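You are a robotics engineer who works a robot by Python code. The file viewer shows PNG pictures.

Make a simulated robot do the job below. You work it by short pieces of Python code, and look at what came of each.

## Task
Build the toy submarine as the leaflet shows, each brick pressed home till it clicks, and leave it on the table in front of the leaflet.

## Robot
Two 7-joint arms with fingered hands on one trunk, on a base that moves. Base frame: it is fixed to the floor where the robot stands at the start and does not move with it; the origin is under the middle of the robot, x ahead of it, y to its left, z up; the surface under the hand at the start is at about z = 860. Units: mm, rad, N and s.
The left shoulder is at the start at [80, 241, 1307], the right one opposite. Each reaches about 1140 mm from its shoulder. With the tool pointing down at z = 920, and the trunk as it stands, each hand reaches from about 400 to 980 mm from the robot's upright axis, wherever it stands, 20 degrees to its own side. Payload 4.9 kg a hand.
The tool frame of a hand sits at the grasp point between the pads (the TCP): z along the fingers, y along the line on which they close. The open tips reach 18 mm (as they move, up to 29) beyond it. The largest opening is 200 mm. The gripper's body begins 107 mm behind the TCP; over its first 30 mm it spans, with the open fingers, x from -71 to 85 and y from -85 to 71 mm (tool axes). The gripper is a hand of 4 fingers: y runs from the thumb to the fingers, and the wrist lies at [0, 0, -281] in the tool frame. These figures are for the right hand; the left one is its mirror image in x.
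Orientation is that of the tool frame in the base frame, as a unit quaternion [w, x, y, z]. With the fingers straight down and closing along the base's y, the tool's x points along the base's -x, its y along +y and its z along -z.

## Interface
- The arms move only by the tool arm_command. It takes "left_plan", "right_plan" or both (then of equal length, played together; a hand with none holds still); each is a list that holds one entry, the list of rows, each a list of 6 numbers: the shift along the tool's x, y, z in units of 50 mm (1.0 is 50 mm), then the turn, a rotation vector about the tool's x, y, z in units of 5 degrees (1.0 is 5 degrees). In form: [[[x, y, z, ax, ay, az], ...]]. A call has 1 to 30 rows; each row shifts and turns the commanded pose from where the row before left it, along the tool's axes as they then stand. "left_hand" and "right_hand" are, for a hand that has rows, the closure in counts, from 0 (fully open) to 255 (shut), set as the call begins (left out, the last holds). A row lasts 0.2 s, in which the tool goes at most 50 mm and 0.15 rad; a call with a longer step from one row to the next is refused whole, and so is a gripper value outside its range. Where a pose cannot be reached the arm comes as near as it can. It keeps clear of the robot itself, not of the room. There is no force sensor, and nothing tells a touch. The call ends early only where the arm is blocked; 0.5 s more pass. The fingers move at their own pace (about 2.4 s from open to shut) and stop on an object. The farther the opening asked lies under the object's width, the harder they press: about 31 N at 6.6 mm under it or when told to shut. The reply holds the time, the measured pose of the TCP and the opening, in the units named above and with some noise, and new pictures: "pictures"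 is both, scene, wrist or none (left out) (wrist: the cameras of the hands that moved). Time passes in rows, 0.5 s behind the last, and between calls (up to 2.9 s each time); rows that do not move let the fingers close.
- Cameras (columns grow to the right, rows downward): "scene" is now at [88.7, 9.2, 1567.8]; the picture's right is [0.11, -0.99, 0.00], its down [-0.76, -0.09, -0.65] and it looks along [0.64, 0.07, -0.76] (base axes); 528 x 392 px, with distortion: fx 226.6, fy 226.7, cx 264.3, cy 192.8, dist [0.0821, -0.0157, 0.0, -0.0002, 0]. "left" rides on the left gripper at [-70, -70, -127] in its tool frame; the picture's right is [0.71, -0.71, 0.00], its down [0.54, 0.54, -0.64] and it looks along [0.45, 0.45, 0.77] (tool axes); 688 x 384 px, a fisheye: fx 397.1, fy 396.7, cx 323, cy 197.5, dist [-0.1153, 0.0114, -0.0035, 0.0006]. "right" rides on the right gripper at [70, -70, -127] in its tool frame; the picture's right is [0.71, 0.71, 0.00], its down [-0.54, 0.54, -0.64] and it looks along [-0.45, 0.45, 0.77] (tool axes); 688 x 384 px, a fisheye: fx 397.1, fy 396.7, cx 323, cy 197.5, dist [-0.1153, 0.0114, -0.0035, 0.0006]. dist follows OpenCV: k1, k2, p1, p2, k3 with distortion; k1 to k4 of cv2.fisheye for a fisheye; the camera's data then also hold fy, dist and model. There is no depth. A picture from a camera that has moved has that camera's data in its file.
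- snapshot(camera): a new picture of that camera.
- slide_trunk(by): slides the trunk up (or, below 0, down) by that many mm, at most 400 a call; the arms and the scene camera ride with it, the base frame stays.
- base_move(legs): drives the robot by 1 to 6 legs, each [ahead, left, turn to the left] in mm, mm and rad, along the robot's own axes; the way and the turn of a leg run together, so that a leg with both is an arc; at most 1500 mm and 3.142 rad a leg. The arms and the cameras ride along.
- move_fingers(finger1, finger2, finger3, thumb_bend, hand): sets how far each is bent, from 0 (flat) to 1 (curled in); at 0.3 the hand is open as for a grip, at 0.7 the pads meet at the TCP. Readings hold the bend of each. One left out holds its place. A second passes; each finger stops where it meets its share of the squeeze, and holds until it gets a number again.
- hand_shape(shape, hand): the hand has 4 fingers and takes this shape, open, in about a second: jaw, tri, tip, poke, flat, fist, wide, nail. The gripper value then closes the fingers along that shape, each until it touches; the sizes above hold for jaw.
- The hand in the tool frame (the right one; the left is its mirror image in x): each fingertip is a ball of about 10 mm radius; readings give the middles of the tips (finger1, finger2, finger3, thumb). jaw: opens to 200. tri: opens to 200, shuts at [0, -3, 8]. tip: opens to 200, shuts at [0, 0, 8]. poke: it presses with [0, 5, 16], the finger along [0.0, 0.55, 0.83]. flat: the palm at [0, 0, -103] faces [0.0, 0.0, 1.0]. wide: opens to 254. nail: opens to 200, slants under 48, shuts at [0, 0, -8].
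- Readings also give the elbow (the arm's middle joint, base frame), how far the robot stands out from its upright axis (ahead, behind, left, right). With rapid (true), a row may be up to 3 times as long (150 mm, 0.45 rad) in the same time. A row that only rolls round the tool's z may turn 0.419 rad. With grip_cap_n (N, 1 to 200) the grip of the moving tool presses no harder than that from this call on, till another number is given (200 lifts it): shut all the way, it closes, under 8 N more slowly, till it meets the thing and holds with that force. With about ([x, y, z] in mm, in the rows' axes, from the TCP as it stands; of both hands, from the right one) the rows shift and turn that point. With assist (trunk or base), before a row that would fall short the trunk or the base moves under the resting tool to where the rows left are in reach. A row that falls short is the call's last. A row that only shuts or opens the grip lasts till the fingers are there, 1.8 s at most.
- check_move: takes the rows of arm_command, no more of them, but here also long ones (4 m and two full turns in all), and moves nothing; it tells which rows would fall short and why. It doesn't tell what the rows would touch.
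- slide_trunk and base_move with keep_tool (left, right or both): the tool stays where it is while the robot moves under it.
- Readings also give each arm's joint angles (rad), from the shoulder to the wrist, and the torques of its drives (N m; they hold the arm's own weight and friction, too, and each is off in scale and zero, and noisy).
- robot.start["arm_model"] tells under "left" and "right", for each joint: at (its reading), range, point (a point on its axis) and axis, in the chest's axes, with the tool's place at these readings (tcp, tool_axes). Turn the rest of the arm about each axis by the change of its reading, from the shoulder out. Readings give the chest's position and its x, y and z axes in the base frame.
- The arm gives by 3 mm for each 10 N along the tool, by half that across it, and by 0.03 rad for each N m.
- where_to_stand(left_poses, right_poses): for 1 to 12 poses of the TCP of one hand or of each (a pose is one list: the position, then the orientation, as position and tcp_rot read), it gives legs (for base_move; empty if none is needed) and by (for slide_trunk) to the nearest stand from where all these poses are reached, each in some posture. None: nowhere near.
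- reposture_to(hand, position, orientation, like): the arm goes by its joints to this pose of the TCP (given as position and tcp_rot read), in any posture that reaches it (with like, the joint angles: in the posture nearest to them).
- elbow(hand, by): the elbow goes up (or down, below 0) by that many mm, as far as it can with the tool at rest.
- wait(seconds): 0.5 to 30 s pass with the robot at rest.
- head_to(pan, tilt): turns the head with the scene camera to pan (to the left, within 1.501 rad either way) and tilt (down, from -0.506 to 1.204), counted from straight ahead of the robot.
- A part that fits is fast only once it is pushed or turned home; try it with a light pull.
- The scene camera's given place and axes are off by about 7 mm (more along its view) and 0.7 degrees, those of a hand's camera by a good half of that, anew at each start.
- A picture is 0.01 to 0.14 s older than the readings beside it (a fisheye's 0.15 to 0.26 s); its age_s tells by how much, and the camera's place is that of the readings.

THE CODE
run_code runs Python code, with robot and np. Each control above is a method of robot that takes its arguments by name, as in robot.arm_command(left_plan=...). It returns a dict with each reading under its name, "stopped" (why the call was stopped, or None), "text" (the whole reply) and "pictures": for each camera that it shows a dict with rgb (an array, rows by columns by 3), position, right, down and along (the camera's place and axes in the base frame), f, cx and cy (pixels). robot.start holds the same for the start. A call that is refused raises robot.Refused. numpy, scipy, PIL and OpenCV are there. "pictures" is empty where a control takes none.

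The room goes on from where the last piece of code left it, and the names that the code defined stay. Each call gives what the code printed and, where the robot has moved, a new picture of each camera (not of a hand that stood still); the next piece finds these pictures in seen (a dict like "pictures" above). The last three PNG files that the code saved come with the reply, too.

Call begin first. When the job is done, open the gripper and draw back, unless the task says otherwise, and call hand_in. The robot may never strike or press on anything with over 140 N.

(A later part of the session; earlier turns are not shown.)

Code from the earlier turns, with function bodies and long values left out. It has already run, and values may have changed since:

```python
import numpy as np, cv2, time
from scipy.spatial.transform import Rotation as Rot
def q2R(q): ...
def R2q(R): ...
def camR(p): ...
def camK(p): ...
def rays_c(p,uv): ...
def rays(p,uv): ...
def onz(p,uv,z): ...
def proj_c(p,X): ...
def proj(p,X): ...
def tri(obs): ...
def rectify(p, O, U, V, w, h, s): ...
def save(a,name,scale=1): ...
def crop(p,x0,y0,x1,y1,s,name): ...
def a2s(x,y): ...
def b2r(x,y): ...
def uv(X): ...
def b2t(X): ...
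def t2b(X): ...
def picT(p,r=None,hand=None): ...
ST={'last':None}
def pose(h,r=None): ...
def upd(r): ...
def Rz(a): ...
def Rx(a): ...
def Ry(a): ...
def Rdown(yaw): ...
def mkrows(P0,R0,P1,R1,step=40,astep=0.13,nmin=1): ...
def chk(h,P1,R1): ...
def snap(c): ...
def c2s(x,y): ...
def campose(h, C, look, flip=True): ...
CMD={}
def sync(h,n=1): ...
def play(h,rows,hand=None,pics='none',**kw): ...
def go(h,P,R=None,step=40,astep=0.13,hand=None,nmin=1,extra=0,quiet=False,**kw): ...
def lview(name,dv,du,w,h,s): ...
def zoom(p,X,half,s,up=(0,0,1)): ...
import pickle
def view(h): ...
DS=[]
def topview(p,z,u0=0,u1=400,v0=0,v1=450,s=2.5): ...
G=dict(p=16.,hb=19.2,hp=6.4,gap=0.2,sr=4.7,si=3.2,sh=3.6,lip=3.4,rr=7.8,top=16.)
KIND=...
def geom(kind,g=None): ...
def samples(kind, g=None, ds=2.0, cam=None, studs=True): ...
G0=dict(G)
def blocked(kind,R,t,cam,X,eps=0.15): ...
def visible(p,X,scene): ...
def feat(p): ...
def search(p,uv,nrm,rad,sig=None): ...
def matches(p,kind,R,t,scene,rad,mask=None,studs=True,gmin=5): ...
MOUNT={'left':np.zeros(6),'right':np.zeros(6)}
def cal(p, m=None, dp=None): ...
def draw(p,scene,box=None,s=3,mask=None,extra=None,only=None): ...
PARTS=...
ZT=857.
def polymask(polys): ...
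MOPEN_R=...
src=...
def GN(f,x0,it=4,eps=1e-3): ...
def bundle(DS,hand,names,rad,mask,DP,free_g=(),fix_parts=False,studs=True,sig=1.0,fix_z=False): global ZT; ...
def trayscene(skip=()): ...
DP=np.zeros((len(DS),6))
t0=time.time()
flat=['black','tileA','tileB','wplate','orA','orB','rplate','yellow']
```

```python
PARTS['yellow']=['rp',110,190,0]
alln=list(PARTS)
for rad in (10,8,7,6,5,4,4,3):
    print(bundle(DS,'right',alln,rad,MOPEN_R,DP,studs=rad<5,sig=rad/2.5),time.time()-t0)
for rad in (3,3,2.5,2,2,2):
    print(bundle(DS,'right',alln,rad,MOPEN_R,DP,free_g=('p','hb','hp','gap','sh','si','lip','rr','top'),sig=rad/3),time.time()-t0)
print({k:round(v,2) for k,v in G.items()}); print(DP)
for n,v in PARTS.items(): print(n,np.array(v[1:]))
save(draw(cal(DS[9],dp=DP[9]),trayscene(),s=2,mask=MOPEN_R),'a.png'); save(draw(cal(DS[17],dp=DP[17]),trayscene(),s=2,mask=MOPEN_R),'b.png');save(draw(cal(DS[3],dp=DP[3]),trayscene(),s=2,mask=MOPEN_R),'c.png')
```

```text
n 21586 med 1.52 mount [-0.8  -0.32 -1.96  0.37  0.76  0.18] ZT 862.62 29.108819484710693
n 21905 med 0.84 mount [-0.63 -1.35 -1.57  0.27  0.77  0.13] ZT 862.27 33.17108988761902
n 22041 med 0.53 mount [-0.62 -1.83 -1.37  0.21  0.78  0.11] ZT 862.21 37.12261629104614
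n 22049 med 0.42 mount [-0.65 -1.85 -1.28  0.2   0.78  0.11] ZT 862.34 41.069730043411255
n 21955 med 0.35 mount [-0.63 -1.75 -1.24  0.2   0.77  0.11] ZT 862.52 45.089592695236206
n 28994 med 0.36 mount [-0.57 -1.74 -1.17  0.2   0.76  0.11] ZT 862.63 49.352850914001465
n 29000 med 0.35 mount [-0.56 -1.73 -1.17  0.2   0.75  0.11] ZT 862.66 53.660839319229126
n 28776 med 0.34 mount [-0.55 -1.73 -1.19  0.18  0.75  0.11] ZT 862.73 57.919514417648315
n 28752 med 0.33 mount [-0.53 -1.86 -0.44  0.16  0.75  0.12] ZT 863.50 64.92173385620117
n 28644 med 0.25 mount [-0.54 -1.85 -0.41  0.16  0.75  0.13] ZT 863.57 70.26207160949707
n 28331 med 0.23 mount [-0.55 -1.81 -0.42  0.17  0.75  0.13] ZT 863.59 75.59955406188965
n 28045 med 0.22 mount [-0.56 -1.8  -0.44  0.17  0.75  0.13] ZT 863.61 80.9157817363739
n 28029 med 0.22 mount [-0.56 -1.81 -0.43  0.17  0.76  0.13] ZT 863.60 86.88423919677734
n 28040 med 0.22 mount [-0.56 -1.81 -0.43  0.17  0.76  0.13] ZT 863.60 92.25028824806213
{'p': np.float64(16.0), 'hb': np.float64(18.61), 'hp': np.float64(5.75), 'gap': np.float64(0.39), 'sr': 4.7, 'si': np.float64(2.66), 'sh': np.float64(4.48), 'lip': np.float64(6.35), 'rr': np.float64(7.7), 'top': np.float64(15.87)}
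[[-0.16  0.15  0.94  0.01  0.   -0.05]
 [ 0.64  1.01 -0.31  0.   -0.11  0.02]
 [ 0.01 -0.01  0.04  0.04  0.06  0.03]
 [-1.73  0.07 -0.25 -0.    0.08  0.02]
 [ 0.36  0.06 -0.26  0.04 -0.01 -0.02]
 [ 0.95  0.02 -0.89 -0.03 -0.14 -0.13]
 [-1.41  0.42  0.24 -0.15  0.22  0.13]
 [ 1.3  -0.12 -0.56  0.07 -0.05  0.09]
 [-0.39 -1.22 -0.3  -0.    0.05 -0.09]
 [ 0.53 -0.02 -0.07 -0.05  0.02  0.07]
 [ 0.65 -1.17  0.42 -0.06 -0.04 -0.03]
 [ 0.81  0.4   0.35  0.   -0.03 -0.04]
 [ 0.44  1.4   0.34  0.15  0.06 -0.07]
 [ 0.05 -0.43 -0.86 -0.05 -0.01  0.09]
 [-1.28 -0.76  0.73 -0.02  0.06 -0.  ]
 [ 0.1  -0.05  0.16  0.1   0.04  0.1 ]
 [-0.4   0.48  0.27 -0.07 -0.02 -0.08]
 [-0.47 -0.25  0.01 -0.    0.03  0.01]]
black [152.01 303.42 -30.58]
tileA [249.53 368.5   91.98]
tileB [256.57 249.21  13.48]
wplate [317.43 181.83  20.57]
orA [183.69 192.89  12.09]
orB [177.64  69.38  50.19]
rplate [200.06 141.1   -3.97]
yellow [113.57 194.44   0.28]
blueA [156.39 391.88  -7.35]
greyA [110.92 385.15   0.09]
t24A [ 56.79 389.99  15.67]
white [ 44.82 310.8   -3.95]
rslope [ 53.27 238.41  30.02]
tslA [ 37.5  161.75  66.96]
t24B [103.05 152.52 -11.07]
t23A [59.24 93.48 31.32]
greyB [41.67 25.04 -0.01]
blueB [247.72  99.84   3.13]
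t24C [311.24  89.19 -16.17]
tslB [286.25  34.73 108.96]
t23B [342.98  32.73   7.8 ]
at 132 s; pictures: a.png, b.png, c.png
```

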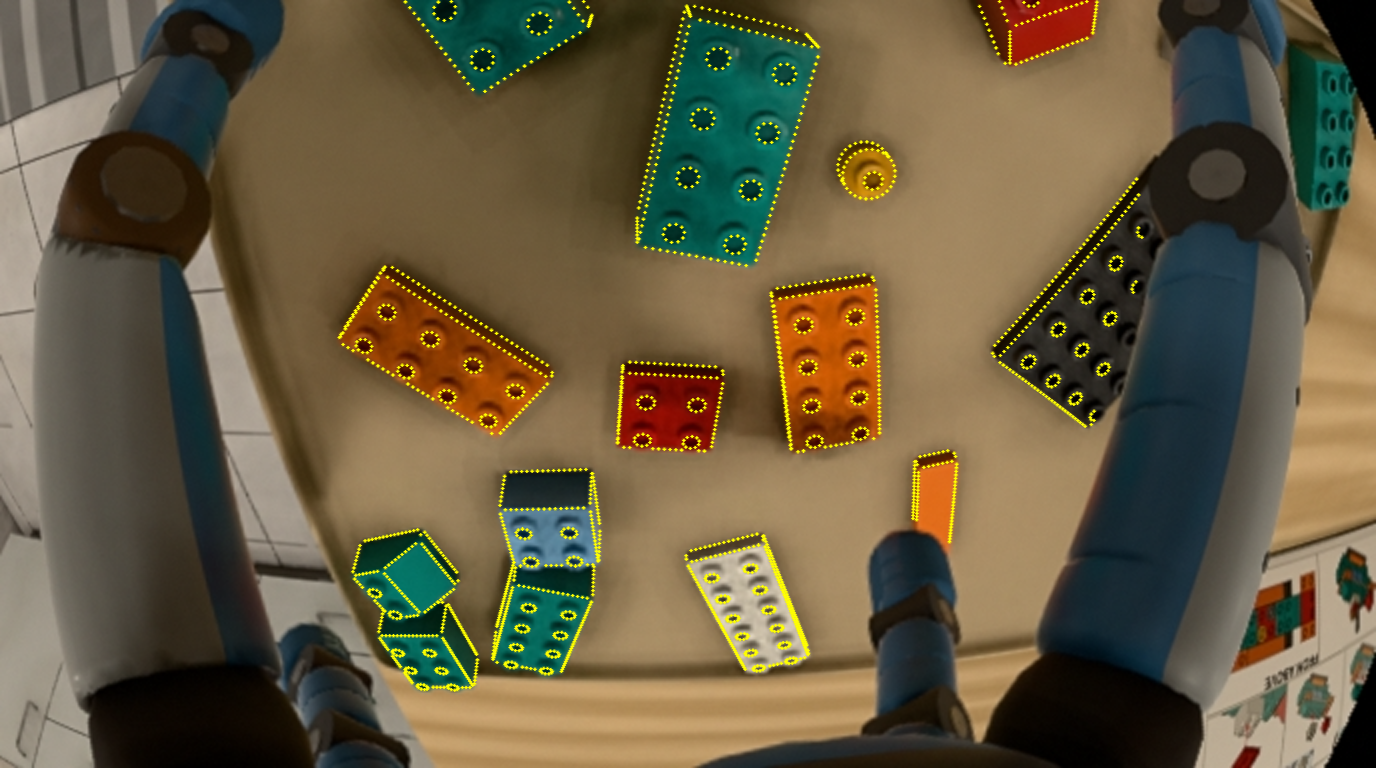

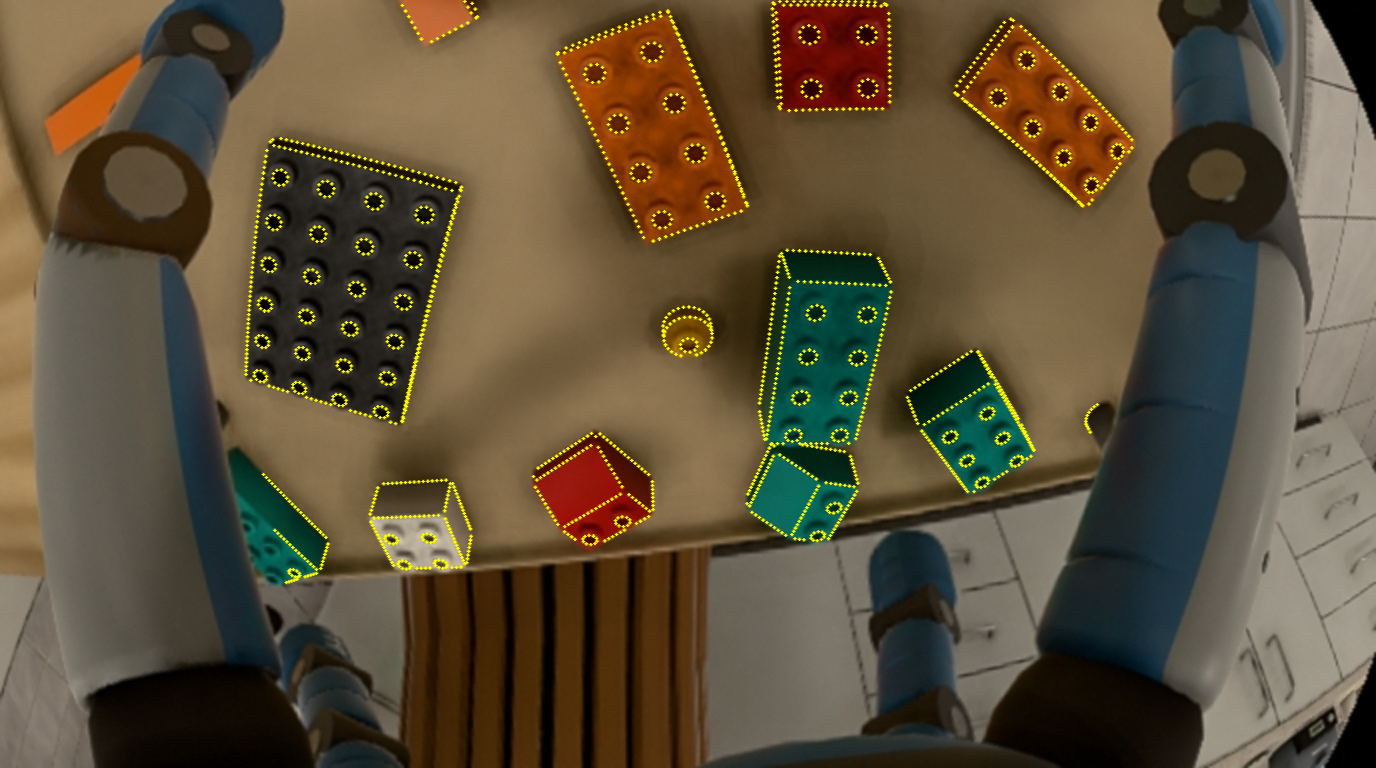

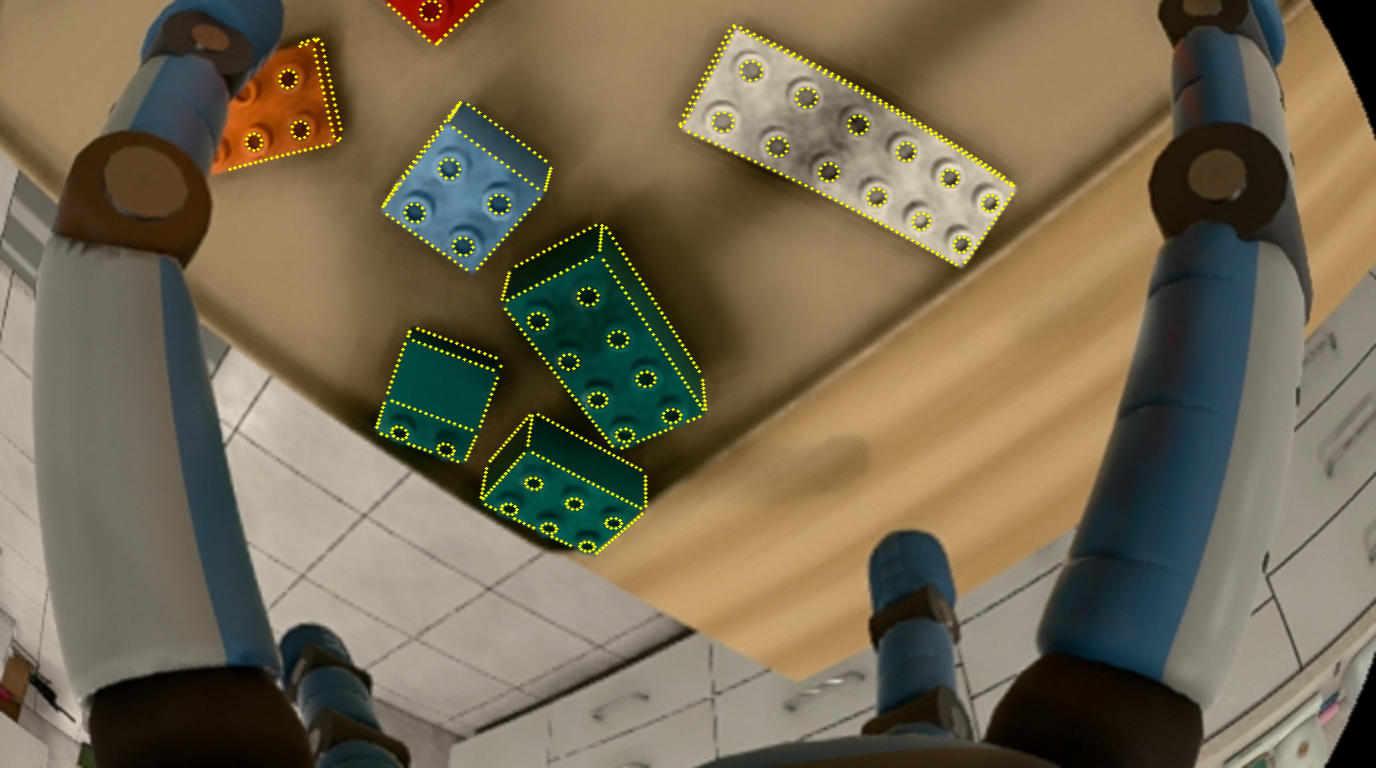

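```python
print(np.array([np.r_[d['tcp'][0]+DP[i][:3]-d['cmd'][0], np.degrees((Rot.from_rotvec(np.radians(DP[i][3:]))*Rot.from_matrix(d['tcp'][1]@d['cmd'][1].T)).as_rotvec())] for i,d in enumerate(DS)]))
s=open('h4.py').read()
s=s.replace("G=dict(p=16.,hb=19.2,hp=6.4,gap=0.2,sr=4.7,si=3.2,sh=3.6,lip=3.4,rr=7.8,top=16.)","G=dict(p=16.,hb=19.2,hp=6.4,gap=0.39,sr=4.6,si=2.66,sh=4.45,lip=6.95,rr=7.7,top=15.87,z0=0.6)")
s=s.replace("prof=[(-a,0),(a,0),(a,h),(-a,h)]","prof=[(-a,g['z0']),(a,g['z0']),(a,h),(-a,h)]").replace("prof=[(-a,0),(a,0),(a,g['lip'])","prof=[(-a,g['z0']),(a,g['z0']),(a,g['lip'])").replace("circ(0,0,g['rr'],0,28,0)","circ(0,0,g['rr'],g['z0'],28,0)").replace("cyl.append((0,0,g['rr'],0,h))","cyl.append((0,0,g['rr'],g['z0'],h))")
s=s.replace("MOUNT={'left':np.zeros(6),'right':np.zeros(6)}","MOUNT=globals().get('MOUNT') or {'left':np.zeros(6),'right':np.zeros(6)}")
open('h4.py','w').write(s); exec(s); ZT=863.0
r=go('right',[120,-80,1050],Rdown(-45))
r=upd(robot.hand_shape(shape='tip',hand='left'))
DL=[]
plan=[(150,450,960,90,0,0),(150,330,940,90,0,0),(220,280,950,135,0,0),(140,300,950,170,0,0),(200,300,980,90,0,20),(150,330,940,45,0,0),(200,250,945,45,0,0),(150,300,950,0,0,0),(180,260,990,0,-15,-15),(130,280,940,-45,0,0),(180,280,950,-90,0,0),(130,330,950,-125,0,0)]
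for u,v,z,yw,rx,ry in plan:
    r=go('left',[u,v,z],Rx(rx)@Ry(ry)@Rdown(yw),extra=2)
    DL.append(view('left'))
r=go('left',[120,750,1050],Rdown(0))
save(np.vstack([np.hstack([d['rgb'] for d in DL[i:i+3]]) for i in range(0,12,3)]),'a.png',0.75)
```

```text
[[ 1.24  1.98 -1.46 -0.4   0.01 -0.13]
 [ 1.76  1.56 -2.71 -0.38 -0.27 -0.11]
 [-1.67  1.48 -2.46 -0.31  0.16 -0.1 ]
 [-1.71  3.07 -2.15 -0.19  0.21 -0.12]
 [ 1.91  1.13 -1.56 -0.06 -0.07 -0.1 ]
 [ 5.5  -0.12 -3.89 -0.25 -0.2  -0.12]
 [ 1.93  0.21 -2.36 -0.09  0.12  0.17]
 [ 2.41  2.77 -2.36  0.32  0.05 -0.09]
 [ 1.93 -0.11 -3.1  -0.47  0.04  0.05]
 [ 1.53  1.04 -3.07 -0.11  0.27  0.11]
 [ 3.62 -0.42 -1.28 -0.33  0.15  0.03]
 [ 4.07  0.69 -1.25 -0.24  0.04  0.02]
 [ 2.77  2.34 -1.06  0.06 -0.13  0.03]
 [ 2.18  0.75 -2.26 -0.24 -0.14  0.02]
 [ 0.19  2.97  0.43 -0.21 -0.07 -0.19]
 [ 1.98  0.56 -2.54 -0.16  0.07  0.12]
 [ 1.66  2.23 -3.83 -0.35  0.17 -0.21]
 [ 0.66  2.15 -2.69 -0.25 -0.01 -0.14]]
right at [ 123.77  -78.57 1046.9 ] err [ 3.77  1.43 -3.1 ] aerr [0.05 0.22 0.04] w 200.1
left at [150.95 452.81 959.1 ] err [ 0.95  2.81 -0.9 ] aerr [-0.07 -0.09  0.02] w 199.5
left at [150.22 331.12 938.5 ] err [ 0.22  1.12 -1.5 ] aerr [0.16 0.03 0.18] w 199.5
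resync time_s: 143.8
left_position: [737.2, 39.9, 940.8]
left_tcp_rot: [0.001, -0.631, 0.776, 0.0]
left_width: 199.5
left_shape: tip
left_bend: [0.0, 0.3, 0.0, 0.3]
left_fingertips: [[-143.8, -0.7, -11.0], [0.8, 109.6, 7.9], [143.9, 0.9, -11.6], [0.2, -110.3, 8.6]]
left_joint angles: [-1.311, 1.578, 1.791,
left at [164.25 320.08 940.8 ] err [-55.75  40.08  -9.2 ] aerr [  0.11  -0.02 -35.97] w 199.5
resync time_s: 144.1
left_position: [737.3, 39.9, 940.6]
left_tcp_rot: [0.001, -0.631, 0.776, 0.0]
left_width: 199.5
left_shape: tip
left_bend: [0.0, 0.3, 0.0, 0.3]
left_fingertips: [[-143.8, -0.7, -11.0], [0.8, 109.6, 7.9], [143.9, 0.9, -11.6], [0.2, -110.3, 8.6]]
left_joint angles: [-1.311, 1.578, 1.791,
left at [164.34 320.11 940.6 ] err [24.34 20.11 -9.4 ] aerr [  0.12   0.01 -70.97] w 199.5
left at [194.43 306.51 971.  ] err [-5.57  6.51 -9.  ] aerr [-0.08 -3.6   1.15] w 199.5
left at [145.51 333.93 929.1 ] err [ -4.49   3.93 -10.9 ] aerr [-0.02 -3.56  1.92] w 199.5
left at [195.96 254.89 938.7 ] err [-4.04  4.89 -6.3 ] aerr [-0.02 -3.56  1.92] w 199.5
left at [146.05 304.07 940.1 ] err [-3.95  4.07 -9.9 ] aerr [-0.37 -3.68  1.8 ] w 199.5
left at [173.5  263.05 981.8 ] err [-6.5   3.05 -8.2 ] aerr [-0.15 -3.45  1.83] w 199.5
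left at [128.81 282.98 930.7 ] err [-1.19  2.98 -9.3 ] aerr [ 0.02 -3.75  2.04] w 199.5
left at [177.17 284.66 943.2 ] err [-2.83  4.66 -6.8 ] aerr [ 0.07 -3.53  1.9 ] w 199.5
left at [125.67 332.38 939.8 ] err [ -4.33   2.38 -10.2 ] aerr [ 0.06 -3.44  2.05] w 199.5
resync time_s: 162.9
left_position: [822.9, 468.6, 1036.7]
left_tcp_rot: [0.028, 0.161, 0.987, -0.009]
left_width: 199.5
left_shape: tip
left_bend: [0.0, 0.3, 0.0, 0.3]
left_fingertips: [[-143.8, -0.7, -11.0], [0.8, 109.6, 7.9], [143.9, 0.9, -11.6], [0.2, -110.3, 8.6]]
left_joint angles: [-0.85, 1.47, 1.52
left at [  92.14  751.27 1036.7 ] err [-27.86   1.27 -13.3 ] aerr [-0.44 -3.34  2.27] w 199.5
at 163 s; pictures: scene, right, left, a.png
```

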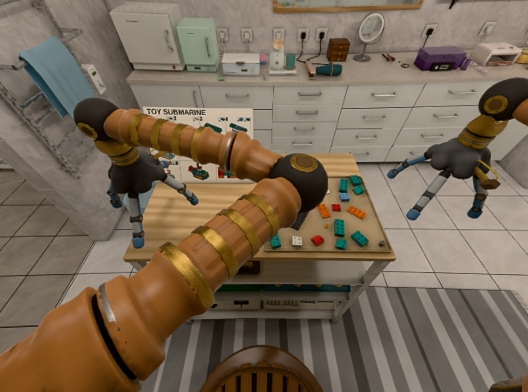

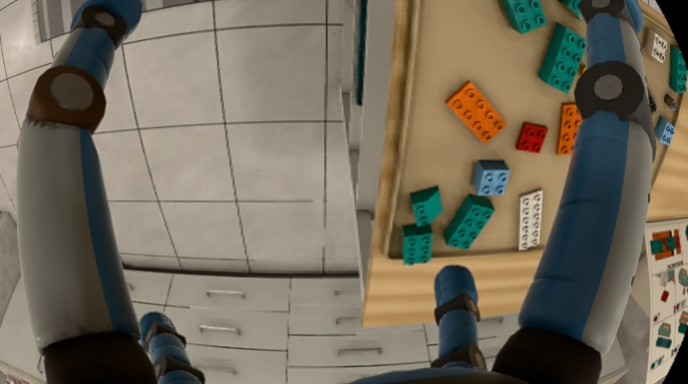

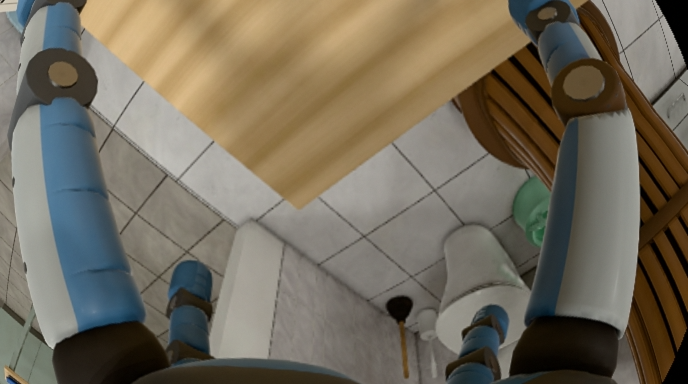

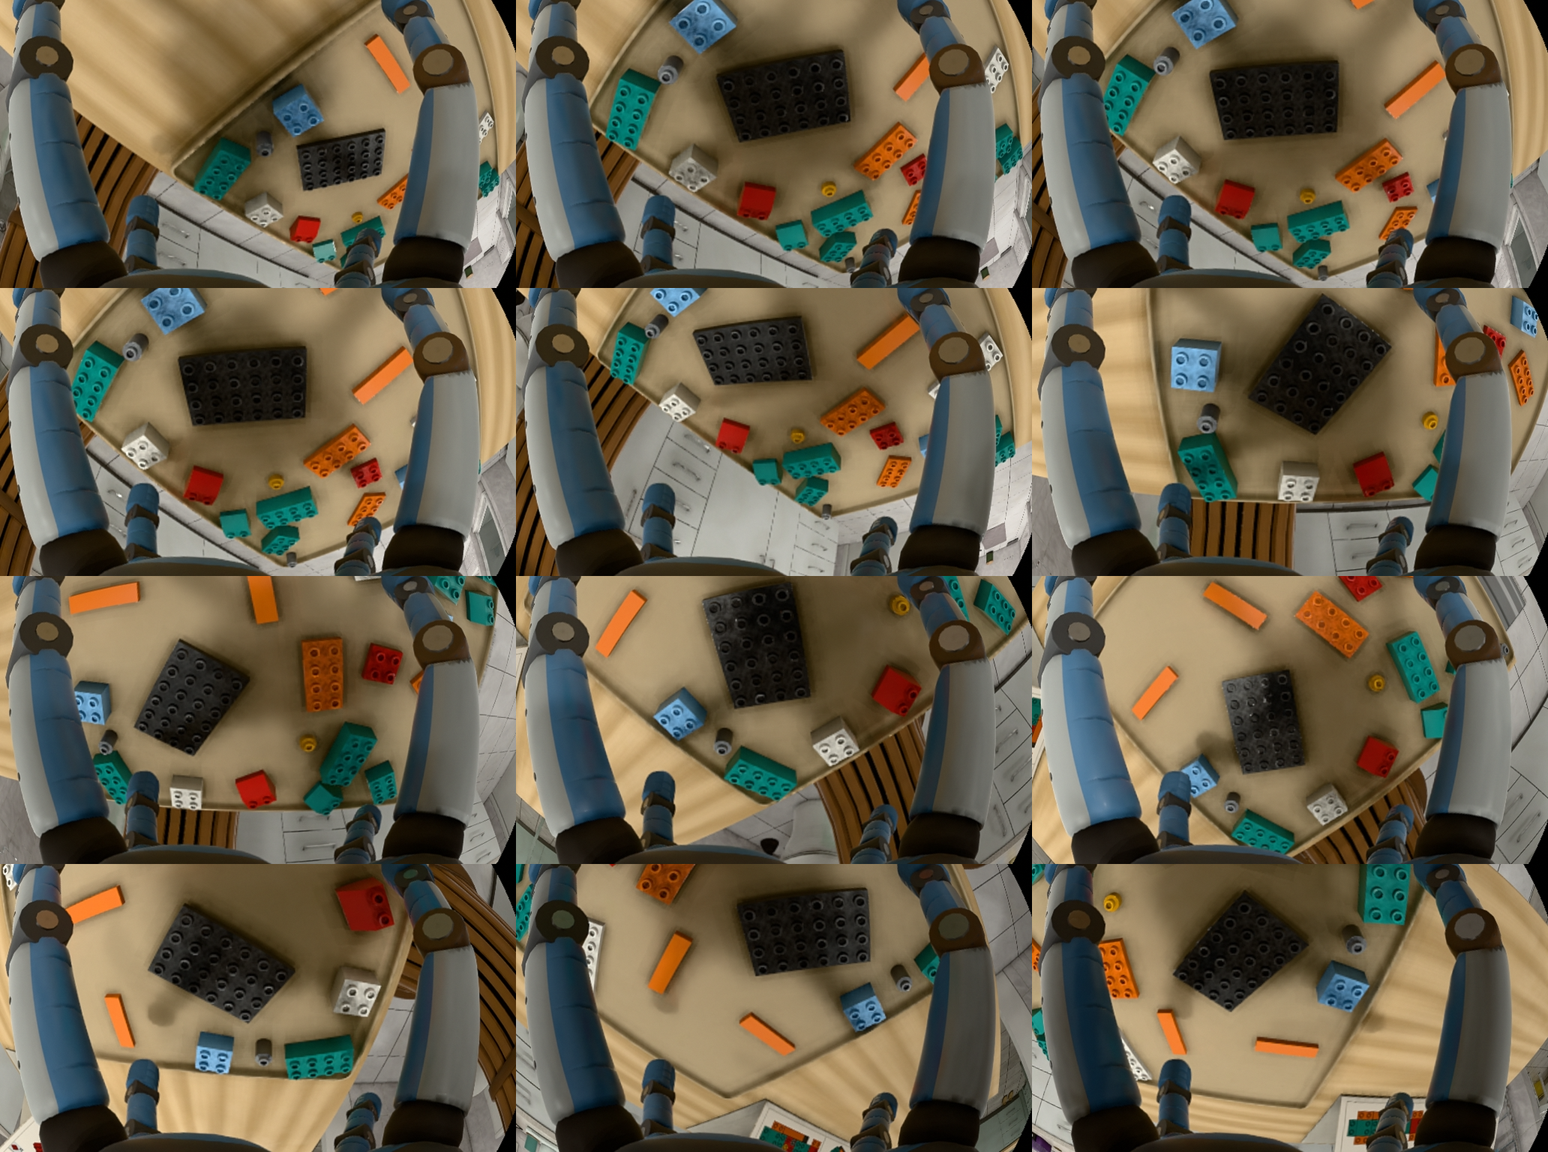

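```python
src=r'''
class Short(Exception): pass
def sync(h): CMD[h]=pose(h)
def play(h,rows,hand=None,pics='none',check=True,**kw):
    r=None
    for i in range(0,len(rows),30):
        a={h+'_plan':[rows[i:i+30]]}
        if check and np.abs(rows[i:i+30]).sum()>0.5:
            t=robot.check_move(**a)['text']
            if 'every row is in reach' not in t:
                if i: sync(h)
                raise Short(t)
        if hand is not None: a[h+'_hand']=int(hand)
        r=upd(robot.arm_command(pictures=pics,**a,**kw))
        if r.get('stopped'): break
    return r
def go(h,P,R=None,step=40,astep=0.13,hand=None,nmin=1,extra=0,quiet=False,tol=15,**kw):
    if h not in CMD: sync(h)
    P0,R0=CMD[h]; P=np.array(P,float); R=R0 if R is None else R
    rows=mkrows(P0,R0,P,R,step,astep,nmin)+[[0.]*6]*extra
    r=play(h,rows,hand,**kw)
    Pm,Rm=pose(h); CMD[h]=(P,R)
    e=Pm-P; ea=np.degrees(Rot.from_matrix(Rm@R.T).as_rotvec())
    if not quiet: print(h,'at',Pm,'err',e,'aerr',ea,'w',r[h+'_width'])
    if r.get('stopped') or np.linalg.norm(e)>tol:
        sync(h); raise Short(str(r.get('stopped'))+' | '+r['text'][-400:])
    return r
def view(h):
    p=snap(h); p['hand']=h; p['tcp']=pose(h); p['cmd']=CMD[h]; p['tips']=np.array(ST['last'][h+'_fingertips']); p['width']=ST['last'][h+'_width']; return p
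'''
open('h3.py','w').write(src); exec(src)
print(ST['last']['text'])
MOPEN_L=polymask([[(0,0),(90,0),(84,60),(102,80),(104,125),(125,220),(150,310),(160,355),(165,265),(190,255),(215,270),(218,352),(340,355),(360,384),(0,384)],
 [(505,0),(688,0),(688,384),(440,384),(450,320),(480,300),(510,310),(530,300),(555,130),(545,85),(535,50),(510,30)]])
DPL=np.zeros((len(DL),6))
for rad in (12,12,10,8,6,5,4,3,3,2,2):
    print(bundle(DL,'left',alln,rad,MOPEN_L,DPL,fix_parts=True,fix_z=True,studs=rad<5,sig=rad/2.5))
print(DPL)
save(draw(cal(DL[5],dp=DPL[5]),trayscene(),s=2,mask=MOPEN_L),'a.png')
pickle.dump((MOUNT,PARTS,ZT),open('cal.pkl','wb'))
```

```text
time_s: 162.9
left_position: [822.9, 468.6, 1036.7]
left_tcp_rot: [0.028, 0.161, 0.987, -0.009]
left_width: 199.5
left_shape: tip
left_bend: [0.0, 0.3, 0.0, 0.3]
left_fingertips: [[-143.8, -0.7, -11.0], [0.8, 109.6, 7.9], [143.9, 0.9, -11.6], [0.2, -110.3, 8.6]]
left_joint angles: [-0.85, 1.47, 1.522, 2.192, -1.471, -1.665, 0.286]
left_joint torques: [-3.59, 26.28, -4.84, -5.27, 0.08, -0.03, -0.31]
left_elbow: [562.6, 154.5, 1267.9]
right_position: [558.5, -318.1, 1047.4]
right_tcp_rot: [-0.002, 0.542, 0.84, 0.0]
right_width: 200.1
right_shape: tip
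right_bend: [0.0, 0.3, 0.0, 0.3]
right_fingertips: [[146.7, -0.1, -13.6], [-0.3, 110.3, 9.3], [-143.0, -0.1, -11.1], [0.3, -109.7, 8.5]]
right_joint angles: [1.358, 1.665, -1.634, 1.864, 1.653, -1.501, -0.295]
right_joint torques: [1.46, 21.35, 17.77, -3.77, 0.37, -0.01, -0.21]
right_elbow: [167.8, -338.1, 1348.2]
left joints allow a turn about the tool's z of: [3.316, -2.618]
trunk travel left (down, up): [-323.0, 517.0]
robot x, y, heading: [204.3, 363.0, -0.369]
stands out: [694.0, 304.0, 441.0, 750.0]
chest position: [187.8, 369.8, 1312.7]
chest axes: [[0.932, -0.362, 0.0155], [0.362, 0.9322, 0.002], [-0.0151, 0.0038, 0.9999]]
head pan, tilt: [0.002, 0.852]
n 14334 med 2.36 mount [-3.36 -0.42  0.83 -0.27  0.37 -0.05] ZT 863.00
n 14342 med 0.85 mount [-4.32 -0.24  0.94 -0.3   0.49 -0.1 ] ZT 863.00
n 14263 med 0.48 mount [-4.41 -0.03  0.79 -0.29  0.49 -0.13] ZT 863.00
n 14201 med 0.36 mount [-4.44  0.13  0.64 -0.27  0.49 -0.12] ZT 863.00
n 14147 med 0.28 mount [-4.31  0.18  0.5  -0.27  0.46 -0.13] ZT 863.00
n 14112 med 0.24 mount [-4.21  0.18  0.44 -0.28  0.44 -0.14] ZT 863.00
n 18252 med 0.25 mount [-4.14  0.25  0.43 -0.27  0.42 -0.15] ZT 863.00
n 18101 med 0.24 mount [-4.05  0.19  0.41 -0.28  0.4  -0.15] ZT 863.00
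n 18102 med 0.23 mount [-4.04  0.18  0.4  -0.28  0.4  -0.15] ZT 863.00
n 17838 med 0.22 mount [-3.99  0.16  0.38 -0.29  0.39 -0.16] ZT 863.00
n 17815 med 0.22 mount [-3.98  0.16  0.38 -0.29  0.38 -0.16] ZT 863.00
[[ 0.15  0.21 -0.   -0.03 -0.01  0.03]
 [-0.12 -1.62  0.19  0.09 -0.03  0.02]
 [ 0.98 -0.3  -1.92 -0.    0.03  0.14]
 [ 0.02 -0.98  0.13 -0.05 -0.    0.05]
 [ 0.51  0.3  -0.61  0.03 -0.11 -0.07]
 [ 0.3  -0.17 -0.34 -0.05 -0.01 -0.07]
 [-0.38 -0.3   0.91  0.03  0.06 -0.08]
 [ 0.03  0.32  0.09 -0.02 -0.01 -0.03]
 [-0.44  0.43  1.02  0.05  0.08 -0.04]
 [ 1.42 -0.3  -0.04 -0.02  0.01  0.03]
 [ 0.7  -0.15  0.08  0.02  0.01  0.06]
 [-0.94 -1.27  0.24 -0.11 -0.04 -0.07]]
at 163 s; pictures: a.png
```

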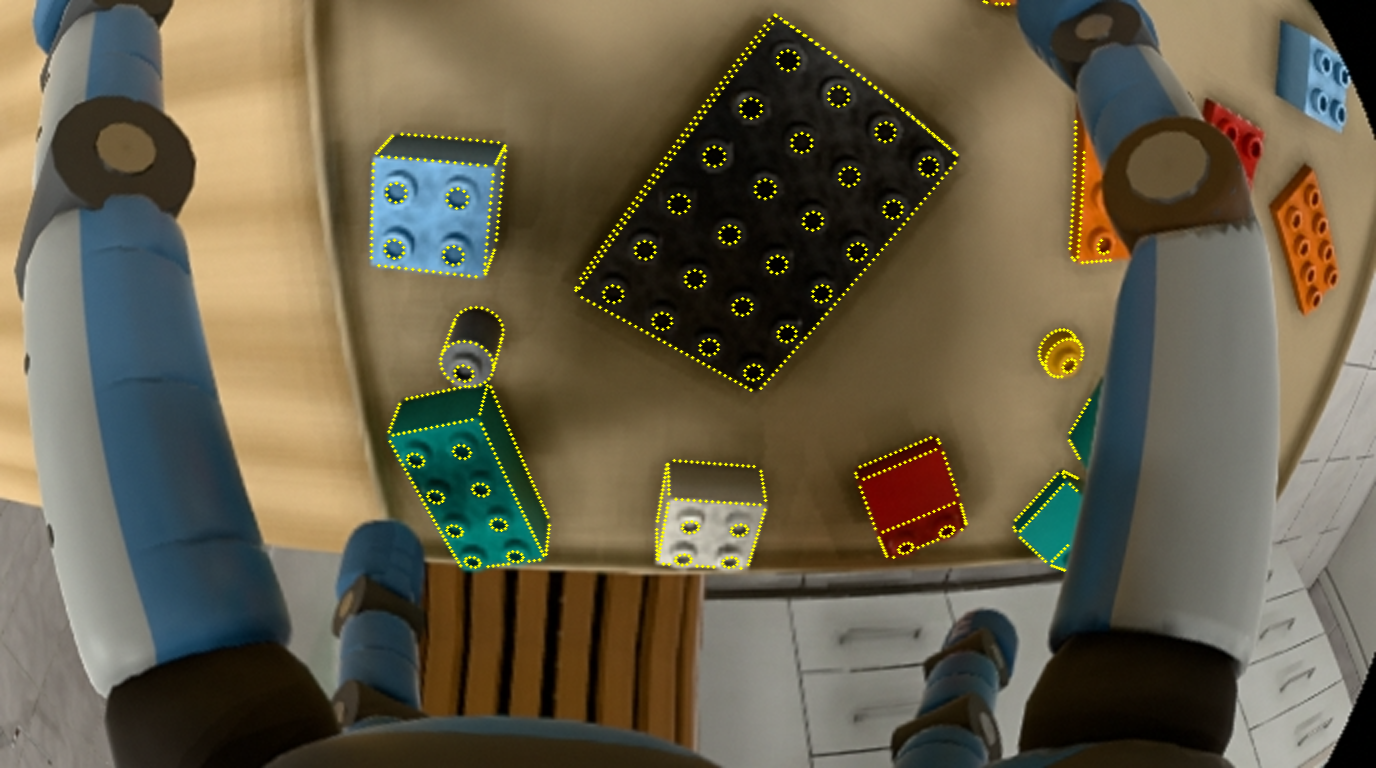

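```python
r=upd(robot.hand_shape(shape='jaw',hand='left'))
r=go('left',[40,880,1080],Rdown(90))
r=go('right',[150,480,960],Rdown(45))
FP={}
for c in (0,100,160,195,215,235,250):
    r=go('right',CMD['right'][0],hand=c,extra=8,quiet=True); FP[c]=view('right'); print(c,r['right_width'],r['right_bend'],r['right_fingertips'])
save(np.vstack([np.hstack([FP[a]['rgb'],FP[b]['rgb']]) for a,b in ((0,100),(160,195),(215,250))]),'a.png',1.25)
```

```text
left at [  42.06  882.01 1079.9 ] err [ 2.06  2.01 -0.1 ] aerr [ 0.41 -0.42  0.02] w 199.9
right at [149.9  483.75 955.2 ] err [-0.1   3.75 -4.8 ] aerr [-0.54  0.2  -0.08] w 200.1
0 200.1 [0.0, 0.3, 0.0, 0.3] [[146.7, -0.1, -13.6], [-0.3, 110.3, 9.3], [-143.0, -0.1, -11.1], [0.3, -109.7, 8.5]]
100 120.6 [0.0, 0.46, 0.0, 0.46] [[146.7, -0.1, -13.6], [0.5, 70.1, 8.3], [-145.9, -0.1, -13.2], [0.6, -69.5, 8.0]]
160 72.9 [0.0, 0.55, 0.0, 0.55] [[146.0, -1.0, -14.3], [-0.3, 45.8, 7.3], [-145.9, -0.1, -13.2], [0.1, -46.9, 8.0]]
195 47.0 [0.0, 0.61, 0.0, 0.61] [[146.2, -0.4, -12.7], [0.0, 32.7, 7.5], [-145.9, -0.1, -13.2], [-0.7, -33.4, 7.2]]
215 30.8 [0.0, 0.64, 0.0, 0.64] [[142.6, -0.5, -10.8], [-0.5, 25.3, 7.6], [-144.8, -0.4, -12.8], [0.8, -26.0, 7.8]]
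235 15.2 [0.0, 0.67, 0.0, 0.67] [[146.4, 0.5, -12.3], [-0.7, 17.0, 8.3], [-145.7, 0.0, -12.7], [0.0, -18.2, 7.4]]
250 3.7 [0.0, 0.69, 0.0, 0.69] [[145.3, 0.1, -12.1], [0.7, 11.5, 8.6], [-145.2, 0.5, -12.4], [0.3, -12.2, 8.2]]
at 190 s; pictures: scene, right, left, a.png
```

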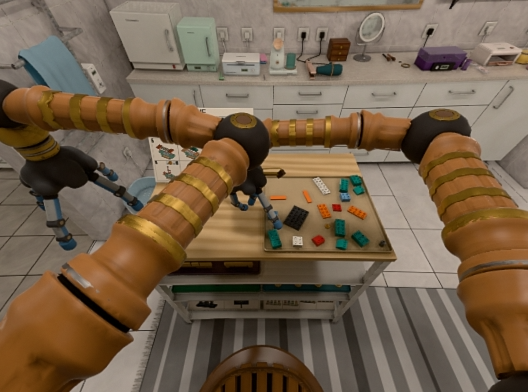

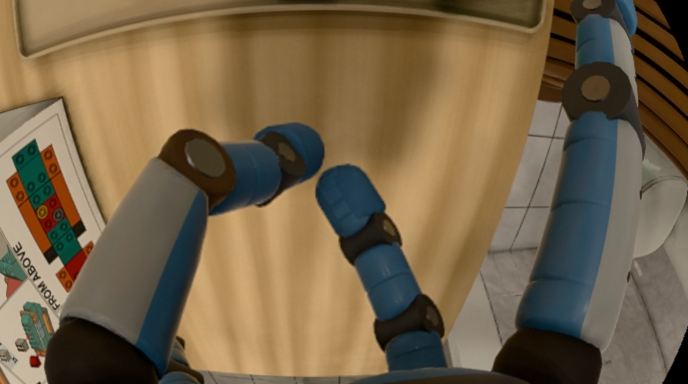

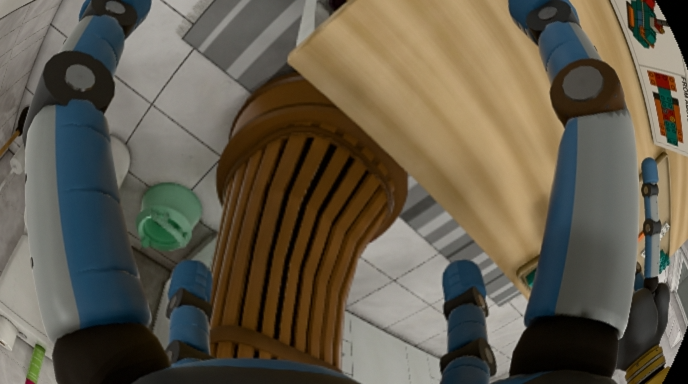

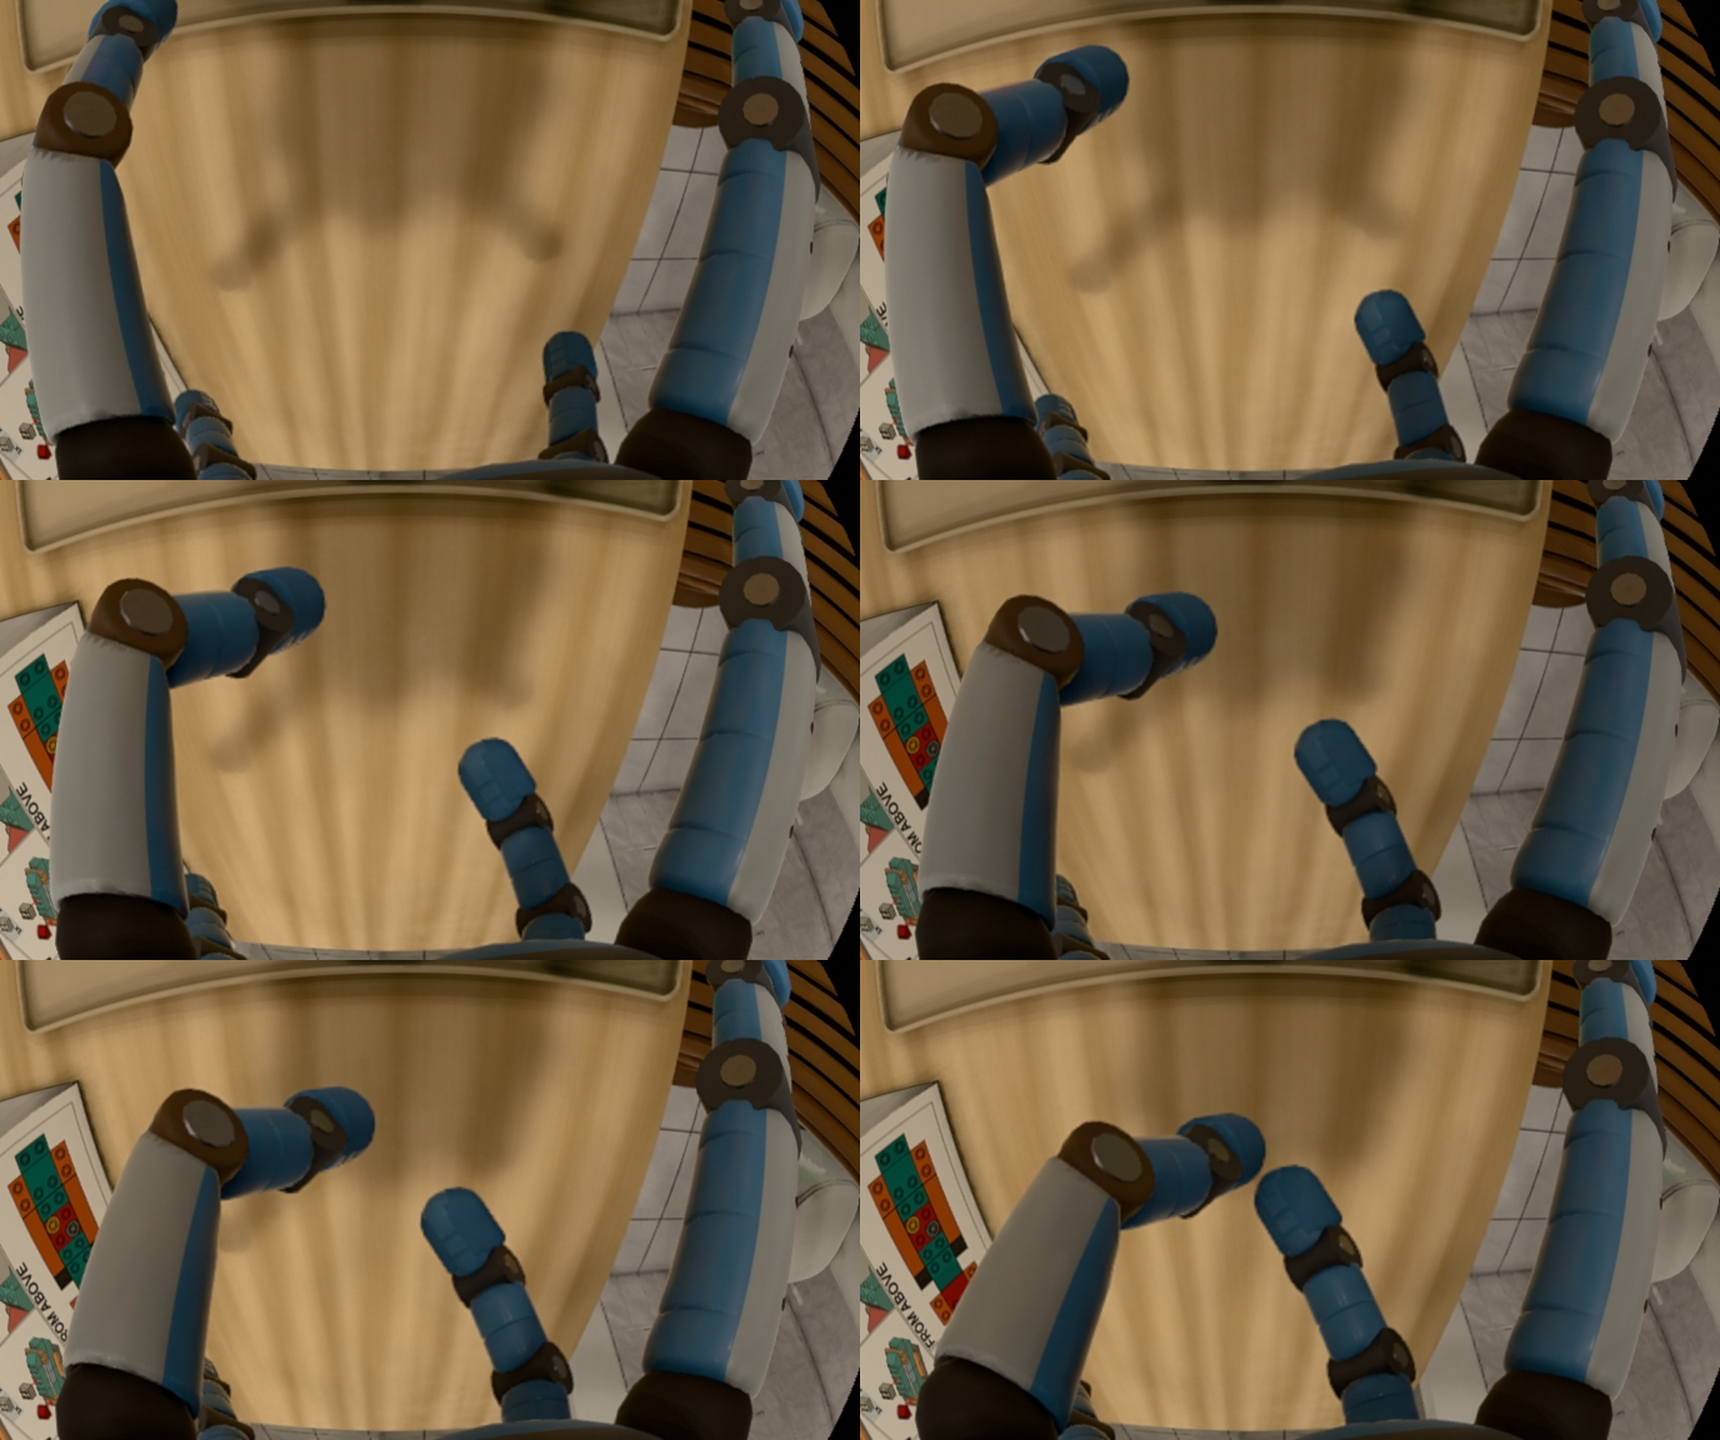

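```python
def tool_ray(p,uv):
    q=cal(p); P,R=p['tcp']; return (q['position']-P)@R, rays(q,[uv])[0]@R
J={0:((90,115),(117,27)),100:((100,114),(212,90)),160:((147,130),(265,120)),195:((185,150),(301,145)),215:((212,165),(321,160)),250:((257,197),(358,188))}
for c,(a,b) in J.items():
    o_=[]
    for uv,x in ((a,11.5),(b,10.5)):
        o,d=tool_ray(FP[c],np.array(uv)/1.25); o_.append(o+d*(x-o[0])/d[0])
    t=FP[c]['tips'][3]
    print(c,o_,t,np.linalg.norm((o_[0]-o_[1])[1:]),np.linalg.norm((o_[1]-t)[1:]))
for uv in ((760,110),(745,3)):
    o,d=tool_ray(FP[0],np.array(uv)/1.25); print(o+d*(-11.5-o[1])/d[1])
print(tool_ray(FP[0],(323,197.5)))
```

```text
0 [array([ 11.5 , -92.14, -58.57]), array([  10.5 , -107.67,  -25.72])] [   0.3 -109.7    8.5] 36.334024331100146 34.27766904012958
100 [array([ 11.5 , -90.72, -56.4 ]), array([ 10.5 , -75.38, -21.59])] [  0.6 -69.5   8. ] 38.04386420838304 30.166224870804903
160 [array([ 11.5 , -80.67, -51.29]), array([ 10.5 , -59.16, -17.04])] [  0.1 -46.9   8. ] 40.43969654173567 27.882636248090424
195 [array([ 11.5 , -71.56, -48.91]), array([ 10.5 , -47.19, -15.66])] [ -0.7 -33.4   7.2] 41.21829261148629 26.699817408815232
215 [array([ 11.5 , -64.98, -47.45]), array([ 10.5 , -40.28, -15.33])] [  0.8 -26.    7.8] 40.52197250452062 27.183751039823655
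250 [array([ 11.5 , -53.21, -47.11]), array([ 10.5 , -27.01, -14.82])] [  0.3 -12.2   8.2] 41.581984380757525 27.37292800715451
[100.69 -11.5  -65.24]
[126.54 -11.5  -34.25]
(array([  69.61,  -71.3 , -127.66]), array([-0.44,  0.46,  0.77]))
at 190 s; pictures: none, as the robot has not moved
```

```python
src=r'''
FT=np.array([[12.2,53.2,-47.1,27,-14.8],[25.5,65,-47.5,40.3,-15.3],[33.2,71.6,-48.9,47.2,-15.7],[46.5,80.7,-51.3,59.2,-17],[69.8,90.7,-56.4,75.4,-20.5],[110,92.1,-58.6,107.7,-21.5],[146,100.7,-65.2,126.5,-33]])
def capsules(h,P,R,tips,shape='tip'):
    sx=1 if h=='right' else -1; out=[]
    for i,e in enumerate(([sx,0,0],[0,1,0],[-sx,0,0],[0,-1,0])):
        e=np.array(e,float); t=np.array(tips[i],float); r=t@e; Z=np.array([0,0,1.])
        a=[np.interp(r,FT[:,0],FT[:,k]) for k in range(1,5)]
        if r<12: a=[a[0]-(12.2-r)*.85,a[1],a[2]-(12.2-r),a[3]]
        if t[2]<-20 and r<60: a=[92,-58,r+27,t[2]+3]
        elif t[2]<0 and r<60: a=[r+52,-51,r+26,t[2]-8]
        B=e*53+Z*-115; Pp=e*a[0]+Z*a[1]; D=e*a[2]+Z*a[3]
        out+=[(B,Pp,13.5),(Pp,D,12.),(D+(t-D)*.3,t,12.)]
    out+=[(np.array([0,0,-160.]),np.array([0,0,-200.]),57.),(np.array([0,0,-200.]),np.array([0,0,-290.]),45.)]
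    return [(P+R@a,P+R@b,r) for a,b,r in out]
def handcaps(h,r=None):
    r=r or ST['last']; P,R=pose(h,r); return capsules(h,P,R,r[h+'_fingertips'])
def segdist(A,B,C,D):
    # A,B: (n,3) ; C,D: (3,)
    u=B-A; v=D-C; w=A-C; a=(u*u).sum(1); b=u@v; c=v@v+1e-9; d=(u*w).sum(1); e=w@v
    s=np.clip((b*e-c*d)/np.maximum(a*c-b*b,1e-9),0,1); t=np.clip((b*s+e)/c,0,1); s=np.clip((b*t-d)/np.maximum(a,1e-9),0,1); t=np.clip((b*s+e)/c,0,1)
    return np.linalg.norm(w+s[:,None]*u-t[:,None]*v,axis=1)
def visible(p,X,scene):
    cam=np.array(p['position'],float); ok=np.ones(len(X),bool)
    c=X.mean(0); rad=np.linalg.norm(X-c,axis=1).max()
    for kind,R,t in scene:
        u=c-cam; s=np.clip((t-cam)@u/(u@u),0,1)
        if np.linalg.norm(cam+s*u-t)>rad+70: continue
        ok&=~blocked(kind,R,t,cam,X)
    A=np.tile(cam,(len(X),1))
    for a,b,r in p.get('caps',()):
        ok&=segdist(A,X,a,b)>r+2.0
    return ok
def view(h):
    p=snap(h); p['hand']=h; p['tcp']=pose(h); p['cmd']=CMD[h]; p['tips']=np.array(ST['last'][h+'_fingertips']); p['width']=ST['last'][h+'_width']
    p['caps']=handcaps('left')+handcaps('right'); return p
class Body:
    def __init__(s,parts,R,t,sig,name=''):
        s.parts=parts; s.R=np.array(R,float); s.t=np.array(t,float); s.sig=np.array(sig,float); s.name=name; s.x=np.zeros(6)
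    def pose(s,dx=0):
        x=s.x+dx; return Rot.from_rotvec(np.radians(x[3:])).as_matrix()@s.R, s.t+x[:3]
    def scene(s):
        R,t=s.pose(); return [(k,R@Rl,t+R@tl) for k,Rl,tl in s.parts]
    def commit(s): s.R,s.t=s.pose(); s.x=np.zeros(6)
def single(kind): return [(kind,np.eye(3),np.zeros(3))]
def eul(R):
    y,p_,r=Rot.from_matrix(R).as_euler('ZYX',degrees=True); return np.array([r,p_,y])
def fit(views,bodies,rads=(6,4,3,2,2),DP=None,dsig=(.7,.7,.7,.12,.12,.12),occl=(),verbose=True):
    nb=len(bodies); nv=len(views); N=6*(nb+nv); DP=np.zeros((nv,6)) if DP is None else DP
    for it,rad in enumerate(rads):
        sc=sum([b.scene() for b in bodies],[])+list(occl); H=np.zeros((N,N)); g=np.zeros(N); stat={}
        for i,d in enumerate(views):
            p=cal(d,dp=DP[i]); pj=[cal(d,dp=DP[i]+e*1e-2) for e in np.eye(6)]
            k_=np.clip(200/np.linalg.norm(p['position']-bodies[0].t),0.5,1.2); rd=max(2,round(rad*k_*2)/2)
            for j,b in enumerate(bodies):
                R,t=b.pose(); ms=[]
                for k,Rl,tl in b.parts:
                    m=matches(p,k,R@Rl,t+R@tl,sc,rd,None,studs=rad<5)
                    if m is not None: ms.append((m['Xl']@Rl.T+tl,m['uv'],m['n'],m['w']))
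                if not ms: continue
                Xl,uv,n,w=[np.concatenate(a) for a in zip(*ms)]
                res=lambda p,R,t:((proj(p,Xl@R.T+t)-uv)*n).sum(1)
                r=res(p,R,t)
                J=np.stack([(res(p,*b.pose(e*1e-2))-r)/1e-2 for e in np.eye(6)]+[(res(q,R,t)-r)/1e-2 for q in pj],1)
                ww=w/(1+(r/(rd/3))**2)/1.5; ids=np.r_[6*j+np.arange(6),6*(nb+i)+np.arange(6)]
                H[np.ix_(ids,ids)]+=J.T@(J*ww[:,None]); g[ids]+=J.T@(ww*r)
                if (w>.2).any(): stat[(d['hand'][0]+str(i),b.name)]=(int((w>.2).sum()),round(float(np.median(abs(r[w>.2]))),2))
        pr=1/np.r_[np.concatenate([b.sig for b in bodies]),np.tile(dsig,nv)]**2
        x0=np.r_[np.concatenate([b.x for b in bodies]),DP.ravel()]
        dx=-np.linalg.solve(H+np.diag(pr),g+pr*x0)
        for j,b in enumerate(bodies): b.x=b.x+dx[6*j:6*j+6]
        DP+=dx[6*nb:].reshape(nv,6)
    for b in bodies: b.commit()
    if verbose: print('fit',stat)
    return DP
def show(views,DP,scene,X,name='a.png',half=(75,55),W=700,raw=True):
    rows=[]
    for d,dp in zip(views,DP):
        p=cal(d,dp=dp); c=proj(p,[X])[0]; k=397/np.linalg.norm(p['position']-X); hw,hh=int(half[0]*k),int(half[1]*k)
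        x0=int(np.clip(c[0]-hw,0,max(0,688-2*hw))); y0=int(np.clip(c[1]-hh,0,max(0,384-2*hh))); box=(x0,y0,min(688,x0+2*hw),min(384,y0+2*hh))
        s=W/(box[2]-box[0]); ims=[draw(p,sc,box,s) for sc in (([],scene) if raw else (scene,))]
        ims=[cv2.resize(i,(W,i.shape[0]))[::-1,::-1] for i in ims]
        rows.append(np.hstack(ims))
    save(np.vstack(rows),name)
FLAT=(10,10,.02,.02,.02,10); FREE=(10,10,10,8,8,10)
def traybody(n,sig=FLAT): k,u,v,y=PARTS[n]; return Body(single(k),Rz(y),[u,v,ZT],sig,n)
'''
open('h6.py','w').write(src); exec(src)
MC=np.array([170,640,860.])
look=np.array([.707,-.707,-0.27]); look/=np.linalg.norm(look)
PO,RO=campose('left',MC+[0,0,35]-look*370,look)
print(PO,RO,chk('left',PO,RO))
for y in (-90,90): print(chk('right',[170,640,880],Rdown(y))[:200])
```

```text
[ 26.24 783.76 944.09] [[ 0.91 -0.09  0.41]
 [ 0.09 -0.91 -0.41]
 [ 0.41  0.41 -0.82]] every row is in reach
left fingertips at the last pose, as now bent (base frame): [[676.0, 544.0, 894.0], [728.0, 427.0, 983.0], [870.0, 490.0, 982.0], [818.0, 607.0, 894.0]]
every row is in reach
right fingertips at the last pose, as now bent (base frame): [[907.0, 471.0, 893.0], [866.0, 331.0, 873.0], [805.0, 199.0, 893.0], [845.0, 339.0, 873.0]]
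every row is in reach
right fingertips at the last pose, as now bent (base frame): [[805.0, 199.0, 893.0], [846.0, 339.0, 873.0], [907.0, 471.0, 893.0], [868.0, 331.0, 873.0]]
at 190 s; pictures: scene
```

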